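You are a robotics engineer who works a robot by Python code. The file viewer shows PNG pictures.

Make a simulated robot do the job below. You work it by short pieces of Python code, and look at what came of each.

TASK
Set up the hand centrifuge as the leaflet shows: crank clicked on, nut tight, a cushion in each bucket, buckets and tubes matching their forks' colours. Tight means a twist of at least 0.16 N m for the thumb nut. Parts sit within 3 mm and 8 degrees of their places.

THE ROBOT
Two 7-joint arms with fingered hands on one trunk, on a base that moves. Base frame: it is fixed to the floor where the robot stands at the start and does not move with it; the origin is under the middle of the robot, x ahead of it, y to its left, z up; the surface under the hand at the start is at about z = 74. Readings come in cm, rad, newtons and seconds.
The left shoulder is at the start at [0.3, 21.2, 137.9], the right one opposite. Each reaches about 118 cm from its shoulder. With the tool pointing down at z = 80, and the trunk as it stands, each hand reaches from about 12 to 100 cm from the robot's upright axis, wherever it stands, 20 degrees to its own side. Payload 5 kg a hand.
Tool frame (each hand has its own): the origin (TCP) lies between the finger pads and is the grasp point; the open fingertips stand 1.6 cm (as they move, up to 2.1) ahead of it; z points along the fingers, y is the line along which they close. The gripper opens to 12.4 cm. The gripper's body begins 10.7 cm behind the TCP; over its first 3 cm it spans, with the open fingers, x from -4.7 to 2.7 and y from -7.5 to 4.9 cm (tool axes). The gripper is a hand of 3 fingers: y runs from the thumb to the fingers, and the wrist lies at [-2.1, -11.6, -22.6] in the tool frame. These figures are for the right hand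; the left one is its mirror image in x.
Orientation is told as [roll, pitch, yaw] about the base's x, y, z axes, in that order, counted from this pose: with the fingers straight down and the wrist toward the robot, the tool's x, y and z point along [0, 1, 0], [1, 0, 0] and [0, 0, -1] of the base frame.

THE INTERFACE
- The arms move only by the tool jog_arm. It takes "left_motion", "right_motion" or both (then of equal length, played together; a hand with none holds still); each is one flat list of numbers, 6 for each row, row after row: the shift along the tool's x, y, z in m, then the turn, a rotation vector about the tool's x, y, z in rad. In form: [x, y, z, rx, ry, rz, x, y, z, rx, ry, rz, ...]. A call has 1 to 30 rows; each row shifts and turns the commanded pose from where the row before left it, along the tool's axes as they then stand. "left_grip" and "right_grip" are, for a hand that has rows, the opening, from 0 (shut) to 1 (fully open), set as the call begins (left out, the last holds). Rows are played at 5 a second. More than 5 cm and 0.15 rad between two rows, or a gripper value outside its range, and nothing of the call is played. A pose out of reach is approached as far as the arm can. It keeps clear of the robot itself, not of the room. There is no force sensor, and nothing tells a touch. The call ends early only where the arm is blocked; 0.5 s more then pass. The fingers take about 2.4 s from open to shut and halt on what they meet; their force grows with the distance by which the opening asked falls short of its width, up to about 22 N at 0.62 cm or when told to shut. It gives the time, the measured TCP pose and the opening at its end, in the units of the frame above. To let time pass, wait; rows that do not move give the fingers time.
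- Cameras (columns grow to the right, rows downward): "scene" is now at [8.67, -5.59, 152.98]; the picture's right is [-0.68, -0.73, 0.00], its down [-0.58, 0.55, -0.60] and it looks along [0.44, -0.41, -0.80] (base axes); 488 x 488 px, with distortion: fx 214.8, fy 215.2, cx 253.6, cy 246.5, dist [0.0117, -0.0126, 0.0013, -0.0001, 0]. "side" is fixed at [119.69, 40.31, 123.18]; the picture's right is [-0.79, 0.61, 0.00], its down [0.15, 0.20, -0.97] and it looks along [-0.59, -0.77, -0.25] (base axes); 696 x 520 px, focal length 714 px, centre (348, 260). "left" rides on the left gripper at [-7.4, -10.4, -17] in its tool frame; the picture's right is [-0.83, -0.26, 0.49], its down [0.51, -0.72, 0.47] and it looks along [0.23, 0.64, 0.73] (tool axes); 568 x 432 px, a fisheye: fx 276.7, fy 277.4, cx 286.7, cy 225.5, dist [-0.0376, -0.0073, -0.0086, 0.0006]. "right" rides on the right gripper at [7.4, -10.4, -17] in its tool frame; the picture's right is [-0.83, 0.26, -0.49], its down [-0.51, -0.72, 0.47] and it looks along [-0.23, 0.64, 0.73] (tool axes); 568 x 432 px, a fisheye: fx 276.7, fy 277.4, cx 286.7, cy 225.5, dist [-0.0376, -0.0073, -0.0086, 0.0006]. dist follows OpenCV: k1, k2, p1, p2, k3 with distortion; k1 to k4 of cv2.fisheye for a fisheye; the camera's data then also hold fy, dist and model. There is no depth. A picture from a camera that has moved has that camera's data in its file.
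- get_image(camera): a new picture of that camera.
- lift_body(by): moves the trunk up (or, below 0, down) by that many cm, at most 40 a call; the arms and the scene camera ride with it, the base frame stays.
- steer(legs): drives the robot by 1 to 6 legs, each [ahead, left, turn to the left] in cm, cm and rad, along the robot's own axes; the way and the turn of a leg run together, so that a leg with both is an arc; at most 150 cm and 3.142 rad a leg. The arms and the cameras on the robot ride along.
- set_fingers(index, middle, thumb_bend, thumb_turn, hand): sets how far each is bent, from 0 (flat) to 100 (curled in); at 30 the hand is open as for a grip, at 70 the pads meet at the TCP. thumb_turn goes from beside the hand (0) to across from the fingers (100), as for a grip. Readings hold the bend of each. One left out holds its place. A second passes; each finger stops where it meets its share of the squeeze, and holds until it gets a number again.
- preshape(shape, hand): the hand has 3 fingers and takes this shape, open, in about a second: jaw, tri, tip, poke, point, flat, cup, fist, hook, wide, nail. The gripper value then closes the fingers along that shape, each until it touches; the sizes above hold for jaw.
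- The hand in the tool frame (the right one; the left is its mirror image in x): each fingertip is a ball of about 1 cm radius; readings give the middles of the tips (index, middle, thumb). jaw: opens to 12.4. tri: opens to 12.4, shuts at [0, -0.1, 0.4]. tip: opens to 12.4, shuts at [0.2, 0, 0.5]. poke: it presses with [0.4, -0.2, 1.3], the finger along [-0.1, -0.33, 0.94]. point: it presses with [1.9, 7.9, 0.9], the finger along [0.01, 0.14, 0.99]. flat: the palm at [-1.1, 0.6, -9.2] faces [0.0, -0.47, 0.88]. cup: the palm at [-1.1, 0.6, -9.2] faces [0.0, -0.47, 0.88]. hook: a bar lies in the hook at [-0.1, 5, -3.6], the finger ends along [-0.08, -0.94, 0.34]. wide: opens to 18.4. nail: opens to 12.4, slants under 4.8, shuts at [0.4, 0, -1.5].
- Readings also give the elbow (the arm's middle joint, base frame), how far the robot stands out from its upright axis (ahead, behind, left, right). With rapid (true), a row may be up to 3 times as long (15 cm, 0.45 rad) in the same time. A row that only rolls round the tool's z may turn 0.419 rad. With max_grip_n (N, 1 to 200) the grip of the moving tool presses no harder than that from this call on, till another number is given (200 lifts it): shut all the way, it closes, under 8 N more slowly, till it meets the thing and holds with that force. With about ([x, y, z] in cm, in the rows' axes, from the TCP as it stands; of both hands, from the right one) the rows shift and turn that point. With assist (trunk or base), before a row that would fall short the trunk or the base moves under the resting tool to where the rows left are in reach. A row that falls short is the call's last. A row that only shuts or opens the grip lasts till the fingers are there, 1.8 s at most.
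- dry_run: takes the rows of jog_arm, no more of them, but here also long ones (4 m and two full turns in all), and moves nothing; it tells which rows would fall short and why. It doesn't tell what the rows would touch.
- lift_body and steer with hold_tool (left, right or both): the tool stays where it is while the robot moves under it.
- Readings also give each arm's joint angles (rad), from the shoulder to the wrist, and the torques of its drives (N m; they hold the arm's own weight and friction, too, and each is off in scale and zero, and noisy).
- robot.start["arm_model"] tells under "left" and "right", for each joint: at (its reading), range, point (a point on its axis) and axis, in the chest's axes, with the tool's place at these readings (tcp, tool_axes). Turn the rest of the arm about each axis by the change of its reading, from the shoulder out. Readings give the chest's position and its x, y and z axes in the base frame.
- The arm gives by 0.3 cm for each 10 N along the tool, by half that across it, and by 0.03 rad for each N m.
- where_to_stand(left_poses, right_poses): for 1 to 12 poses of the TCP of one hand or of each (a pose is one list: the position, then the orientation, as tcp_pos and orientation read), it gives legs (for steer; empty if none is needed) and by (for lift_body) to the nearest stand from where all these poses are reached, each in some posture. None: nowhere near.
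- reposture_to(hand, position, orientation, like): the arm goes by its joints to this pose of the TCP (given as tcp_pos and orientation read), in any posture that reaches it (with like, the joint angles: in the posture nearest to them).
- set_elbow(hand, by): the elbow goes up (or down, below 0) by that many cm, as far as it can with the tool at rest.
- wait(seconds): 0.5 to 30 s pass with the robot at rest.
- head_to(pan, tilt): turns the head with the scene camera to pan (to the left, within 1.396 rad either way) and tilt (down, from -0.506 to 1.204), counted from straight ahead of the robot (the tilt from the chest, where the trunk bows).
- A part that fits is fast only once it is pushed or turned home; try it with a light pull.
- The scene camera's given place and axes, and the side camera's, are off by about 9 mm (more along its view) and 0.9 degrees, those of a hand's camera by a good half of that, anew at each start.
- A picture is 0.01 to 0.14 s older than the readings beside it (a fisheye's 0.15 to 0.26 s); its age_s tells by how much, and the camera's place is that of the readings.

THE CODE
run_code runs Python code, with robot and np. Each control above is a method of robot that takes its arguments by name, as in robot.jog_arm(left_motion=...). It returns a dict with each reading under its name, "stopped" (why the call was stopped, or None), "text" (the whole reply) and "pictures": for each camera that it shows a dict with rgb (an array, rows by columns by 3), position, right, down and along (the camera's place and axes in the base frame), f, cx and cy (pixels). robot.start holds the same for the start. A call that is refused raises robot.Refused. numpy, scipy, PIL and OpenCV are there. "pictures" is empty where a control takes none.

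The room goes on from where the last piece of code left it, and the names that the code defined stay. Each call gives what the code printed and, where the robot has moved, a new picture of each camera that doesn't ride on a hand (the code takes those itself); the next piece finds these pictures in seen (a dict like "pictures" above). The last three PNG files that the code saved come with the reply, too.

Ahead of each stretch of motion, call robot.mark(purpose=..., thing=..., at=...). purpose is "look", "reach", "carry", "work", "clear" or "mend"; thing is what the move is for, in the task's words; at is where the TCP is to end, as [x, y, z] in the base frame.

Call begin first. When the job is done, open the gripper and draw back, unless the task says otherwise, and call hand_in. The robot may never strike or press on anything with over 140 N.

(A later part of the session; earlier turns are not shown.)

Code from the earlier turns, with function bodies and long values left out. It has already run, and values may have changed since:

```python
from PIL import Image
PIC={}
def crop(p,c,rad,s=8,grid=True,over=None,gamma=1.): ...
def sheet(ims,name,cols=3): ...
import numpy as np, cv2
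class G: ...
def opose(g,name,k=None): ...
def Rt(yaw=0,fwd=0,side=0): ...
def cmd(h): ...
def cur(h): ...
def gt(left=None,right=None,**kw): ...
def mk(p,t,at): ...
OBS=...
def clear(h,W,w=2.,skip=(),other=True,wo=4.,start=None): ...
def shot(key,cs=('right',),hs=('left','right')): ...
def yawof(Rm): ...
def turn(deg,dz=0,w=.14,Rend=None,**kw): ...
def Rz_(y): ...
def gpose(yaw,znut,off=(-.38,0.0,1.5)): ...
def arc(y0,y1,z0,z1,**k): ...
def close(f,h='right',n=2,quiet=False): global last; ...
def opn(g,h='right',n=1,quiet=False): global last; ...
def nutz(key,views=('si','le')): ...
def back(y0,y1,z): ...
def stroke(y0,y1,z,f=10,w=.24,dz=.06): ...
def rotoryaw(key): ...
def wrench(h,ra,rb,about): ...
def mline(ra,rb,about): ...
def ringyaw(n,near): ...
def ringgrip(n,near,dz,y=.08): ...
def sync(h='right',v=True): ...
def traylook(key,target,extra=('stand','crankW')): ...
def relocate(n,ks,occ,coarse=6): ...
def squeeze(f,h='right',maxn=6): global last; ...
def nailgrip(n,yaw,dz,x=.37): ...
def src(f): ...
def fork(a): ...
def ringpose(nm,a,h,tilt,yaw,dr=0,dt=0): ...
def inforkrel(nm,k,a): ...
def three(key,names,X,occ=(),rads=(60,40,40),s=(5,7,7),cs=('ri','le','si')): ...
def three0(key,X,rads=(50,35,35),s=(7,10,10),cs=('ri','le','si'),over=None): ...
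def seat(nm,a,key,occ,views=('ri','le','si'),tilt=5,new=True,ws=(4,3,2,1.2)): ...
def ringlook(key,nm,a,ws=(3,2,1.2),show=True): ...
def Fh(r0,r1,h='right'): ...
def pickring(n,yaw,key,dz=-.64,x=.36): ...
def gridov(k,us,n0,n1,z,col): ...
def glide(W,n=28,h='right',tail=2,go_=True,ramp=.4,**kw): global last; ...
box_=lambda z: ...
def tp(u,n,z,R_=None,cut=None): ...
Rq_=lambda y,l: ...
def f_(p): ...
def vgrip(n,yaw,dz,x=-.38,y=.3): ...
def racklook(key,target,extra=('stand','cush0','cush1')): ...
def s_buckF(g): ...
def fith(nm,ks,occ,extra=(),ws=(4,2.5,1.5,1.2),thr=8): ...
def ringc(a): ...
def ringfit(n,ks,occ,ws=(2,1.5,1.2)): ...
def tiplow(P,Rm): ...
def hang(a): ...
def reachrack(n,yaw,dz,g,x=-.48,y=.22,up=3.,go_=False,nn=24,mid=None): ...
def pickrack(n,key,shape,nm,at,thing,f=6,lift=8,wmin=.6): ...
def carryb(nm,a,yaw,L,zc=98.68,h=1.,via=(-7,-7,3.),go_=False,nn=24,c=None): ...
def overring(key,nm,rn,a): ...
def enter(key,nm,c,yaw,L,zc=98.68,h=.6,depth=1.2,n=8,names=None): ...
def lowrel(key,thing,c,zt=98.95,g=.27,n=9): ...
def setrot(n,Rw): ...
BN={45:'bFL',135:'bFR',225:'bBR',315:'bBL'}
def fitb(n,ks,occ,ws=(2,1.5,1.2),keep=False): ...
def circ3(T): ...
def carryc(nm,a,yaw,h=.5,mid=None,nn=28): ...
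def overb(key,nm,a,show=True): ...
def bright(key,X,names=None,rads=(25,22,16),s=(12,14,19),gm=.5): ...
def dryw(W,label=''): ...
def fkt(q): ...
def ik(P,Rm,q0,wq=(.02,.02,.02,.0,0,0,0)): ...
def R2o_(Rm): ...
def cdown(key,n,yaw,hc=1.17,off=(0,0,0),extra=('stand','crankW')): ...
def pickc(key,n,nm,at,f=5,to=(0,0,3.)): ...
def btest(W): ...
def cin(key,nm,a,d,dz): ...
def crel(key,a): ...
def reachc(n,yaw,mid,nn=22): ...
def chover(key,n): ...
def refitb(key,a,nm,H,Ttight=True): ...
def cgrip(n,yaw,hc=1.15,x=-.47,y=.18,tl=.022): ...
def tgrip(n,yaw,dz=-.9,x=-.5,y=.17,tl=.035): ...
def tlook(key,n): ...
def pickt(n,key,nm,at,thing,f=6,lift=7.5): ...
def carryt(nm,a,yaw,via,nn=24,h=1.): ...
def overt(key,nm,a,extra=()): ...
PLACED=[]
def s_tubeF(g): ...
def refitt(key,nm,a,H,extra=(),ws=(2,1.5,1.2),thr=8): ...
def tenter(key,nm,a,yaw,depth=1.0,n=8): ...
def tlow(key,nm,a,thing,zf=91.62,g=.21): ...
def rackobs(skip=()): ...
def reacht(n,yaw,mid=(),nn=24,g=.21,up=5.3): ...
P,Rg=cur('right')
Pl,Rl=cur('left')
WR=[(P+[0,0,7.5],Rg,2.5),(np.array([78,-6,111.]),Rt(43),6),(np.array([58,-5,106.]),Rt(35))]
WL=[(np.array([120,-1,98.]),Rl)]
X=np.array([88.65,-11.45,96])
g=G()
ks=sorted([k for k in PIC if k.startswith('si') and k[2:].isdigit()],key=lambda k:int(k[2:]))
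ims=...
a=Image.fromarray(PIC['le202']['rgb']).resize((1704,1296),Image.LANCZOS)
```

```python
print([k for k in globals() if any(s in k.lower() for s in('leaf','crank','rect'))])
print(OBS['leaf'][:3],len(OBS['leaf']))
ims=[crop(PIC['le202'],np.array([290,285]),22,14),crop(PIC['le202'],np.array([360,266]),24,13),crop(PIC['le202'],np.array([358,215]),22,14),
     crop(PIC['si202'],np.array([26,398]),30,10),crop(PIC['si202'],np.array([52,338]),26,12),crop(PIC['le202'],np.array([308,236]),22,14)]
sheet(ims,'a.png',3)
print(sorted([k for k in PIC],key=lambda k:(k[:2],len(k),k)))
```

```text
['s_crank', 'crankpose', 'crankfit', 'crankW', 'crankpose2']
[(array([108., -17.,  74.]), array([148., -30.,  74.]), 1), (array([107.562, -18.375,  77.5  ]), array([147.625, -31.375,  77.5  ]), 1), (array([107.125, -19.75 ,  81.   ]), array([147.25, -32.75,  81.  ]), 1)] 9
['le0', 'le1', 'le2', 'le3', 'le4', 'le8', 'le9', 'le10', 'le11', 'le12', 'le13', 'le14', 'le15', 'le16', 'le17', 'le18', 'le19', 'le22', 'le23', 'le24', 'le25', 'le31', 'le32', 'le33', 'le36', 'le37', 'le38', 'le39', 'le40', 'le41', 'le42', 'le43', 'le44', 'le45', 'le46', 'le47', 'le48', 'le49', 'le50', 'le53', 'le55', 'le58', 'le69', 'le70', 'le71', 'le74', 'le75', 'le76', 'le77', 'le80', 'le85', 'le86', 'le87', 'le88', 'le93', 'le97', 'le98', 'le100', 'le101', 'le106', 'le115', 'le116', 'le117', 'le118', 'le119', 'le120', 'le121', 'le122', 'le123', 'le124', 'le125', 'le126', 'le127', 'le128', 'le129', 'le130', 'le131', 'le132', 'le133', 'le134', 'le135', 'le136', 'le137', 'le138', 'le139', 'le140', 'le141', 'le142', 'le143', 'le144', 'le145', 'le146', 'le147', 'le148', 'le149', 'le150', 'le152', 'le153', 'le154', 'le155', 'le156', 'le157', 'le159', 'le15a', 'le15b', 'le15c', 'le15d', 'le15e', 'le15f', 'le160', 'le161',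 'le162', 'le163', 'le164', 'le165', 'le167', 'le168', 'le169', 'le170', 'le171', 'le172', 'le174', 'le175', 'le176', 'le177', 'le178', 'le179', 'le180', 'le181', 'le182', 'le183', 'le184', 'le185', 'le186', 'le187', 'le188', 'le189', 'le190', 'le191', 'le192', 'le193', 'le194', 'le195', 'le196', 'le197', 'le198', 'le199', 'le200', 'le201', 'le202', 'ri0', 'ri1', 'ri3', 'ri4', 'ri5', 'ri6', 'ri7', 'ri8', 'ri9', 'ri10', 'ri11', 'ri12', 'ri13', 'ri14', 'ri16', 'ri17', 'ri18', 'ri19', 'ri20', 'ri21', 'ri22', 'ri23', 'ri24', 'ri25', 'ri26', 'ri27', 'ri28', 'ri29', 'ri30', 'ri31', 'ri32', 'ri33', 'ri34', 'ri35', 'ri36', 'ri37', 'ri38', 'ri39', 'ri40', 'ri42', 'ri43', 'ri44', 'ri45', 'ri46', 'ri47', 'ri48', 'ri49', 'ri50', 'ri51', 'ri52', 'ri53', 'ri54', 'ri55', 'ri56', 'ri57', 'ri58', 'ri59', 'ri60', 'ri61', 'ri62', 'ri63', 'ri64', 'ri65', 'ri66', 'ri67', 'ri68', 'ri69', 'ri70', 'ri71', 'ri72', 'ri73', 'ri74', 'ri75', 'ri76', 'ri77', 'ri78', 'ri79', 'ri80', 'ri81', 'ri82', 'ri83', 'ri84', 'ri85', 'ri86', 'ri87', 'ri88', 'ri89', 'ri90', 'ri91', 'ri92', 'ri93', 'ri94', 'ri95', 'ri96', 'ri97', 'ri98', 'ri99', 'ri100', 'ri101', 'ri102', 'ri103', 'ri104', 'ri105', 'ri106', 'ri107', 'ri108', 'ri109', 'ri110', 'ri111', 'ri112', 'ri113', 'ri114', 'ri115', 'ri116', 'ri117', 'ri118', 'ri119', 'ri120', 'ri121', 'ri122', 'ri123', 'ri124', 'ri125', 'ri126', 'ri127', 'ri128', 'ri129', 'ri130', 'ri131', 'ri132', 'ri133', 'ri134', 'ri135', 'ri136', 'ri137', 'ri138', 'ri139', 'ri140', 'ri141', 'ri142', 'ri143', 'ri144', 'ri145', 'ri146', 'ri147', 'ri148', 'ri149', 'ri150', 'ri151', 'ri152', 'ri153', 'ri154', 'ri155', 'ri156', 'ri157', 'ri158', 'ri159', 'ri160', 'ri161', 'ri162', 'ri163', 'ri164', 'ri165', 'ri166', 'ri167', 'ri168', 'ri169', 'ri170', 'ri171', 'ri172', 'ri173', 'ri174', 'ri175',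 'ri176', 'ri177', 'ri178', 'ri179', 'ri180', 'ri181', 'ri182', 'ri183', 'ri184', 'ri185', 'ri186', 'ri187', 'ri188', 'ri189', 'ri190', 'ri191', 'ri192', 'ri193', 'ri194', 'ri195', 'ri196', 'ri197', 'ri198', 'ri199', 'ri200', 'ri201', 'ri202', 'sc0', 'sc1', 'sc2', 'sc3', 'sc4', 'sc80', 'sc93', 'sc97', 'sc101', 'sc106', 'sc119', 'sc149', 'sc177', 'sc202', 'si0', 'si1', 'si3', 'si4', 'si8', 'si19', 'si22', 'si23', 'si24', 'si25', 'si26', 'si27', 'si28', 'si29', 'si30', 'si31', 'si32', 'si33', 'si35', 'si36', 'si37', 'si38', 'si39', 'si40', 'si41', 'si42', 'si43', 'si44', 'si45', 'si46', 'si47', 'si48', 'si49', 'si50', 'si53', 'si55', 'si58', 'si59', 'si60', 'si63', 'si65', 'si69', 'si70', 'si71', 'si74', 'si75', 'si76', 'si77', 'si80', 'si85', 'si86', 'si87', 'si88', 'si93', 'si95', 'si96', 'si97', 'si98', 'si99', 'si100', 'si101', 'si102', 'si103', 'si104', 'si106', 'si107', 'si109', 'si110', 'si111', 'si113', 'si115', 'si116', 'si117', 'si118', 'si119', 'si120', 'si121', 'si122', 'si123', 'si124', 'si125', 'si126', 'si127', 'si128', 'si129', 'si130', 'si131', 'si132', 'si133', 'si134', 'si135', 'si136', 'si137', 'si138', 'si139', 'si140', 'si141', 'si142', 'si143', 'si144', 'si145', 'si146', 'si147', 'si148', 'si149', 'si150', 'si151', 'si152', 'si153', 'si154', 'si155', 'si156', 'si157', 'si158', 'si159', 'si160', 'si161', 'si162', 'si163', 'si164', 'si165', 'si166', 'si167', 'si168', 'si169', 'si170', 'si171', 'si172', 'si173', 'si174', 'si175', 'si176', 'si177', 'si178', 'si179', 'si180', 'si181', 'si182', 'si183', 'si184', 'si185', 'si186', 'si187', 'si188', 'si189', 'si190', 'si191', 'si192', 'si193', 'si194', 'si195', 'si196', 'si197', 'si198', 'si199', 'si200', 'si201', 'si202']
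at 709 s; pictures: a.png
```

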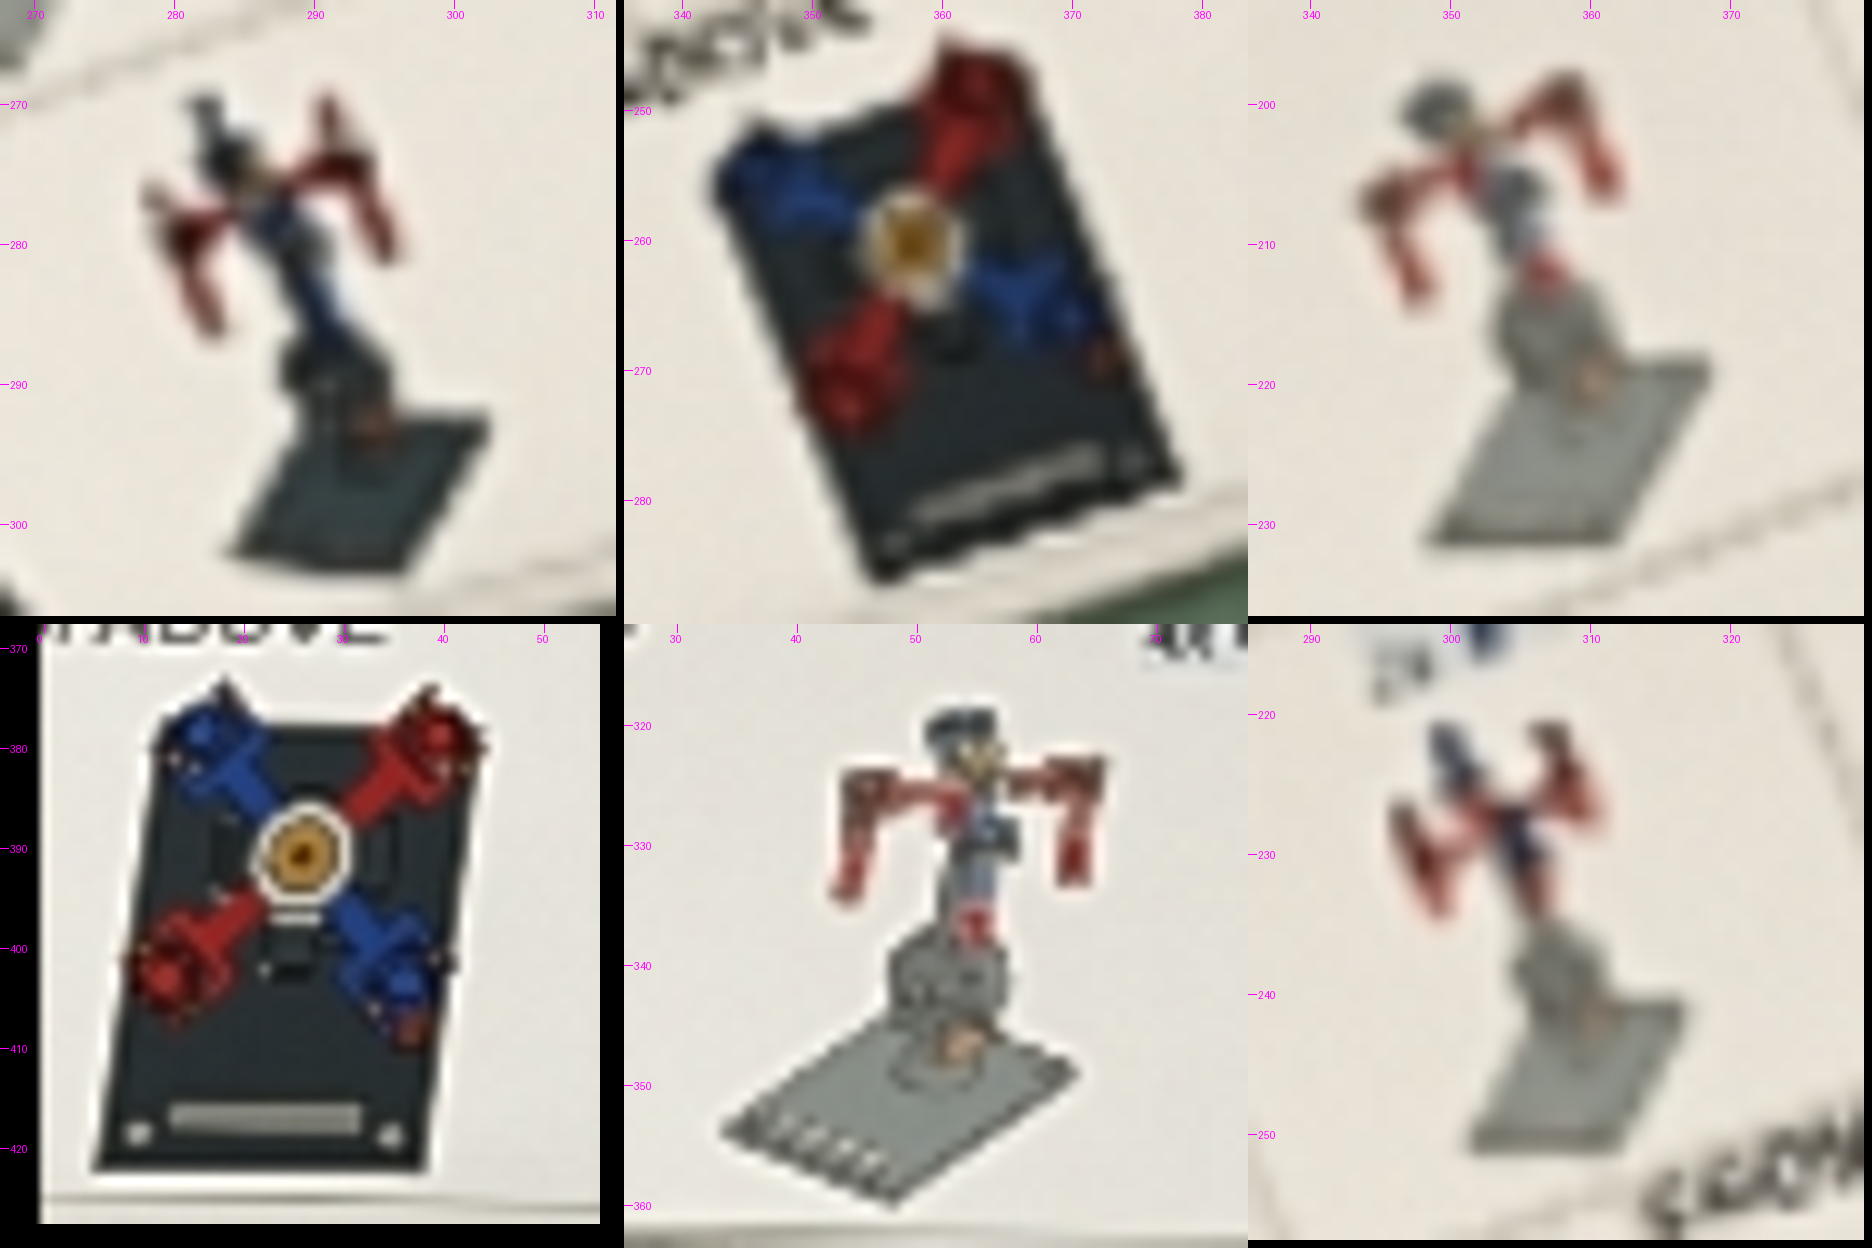

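Request:
hand_in()

```text
Handed in.
```

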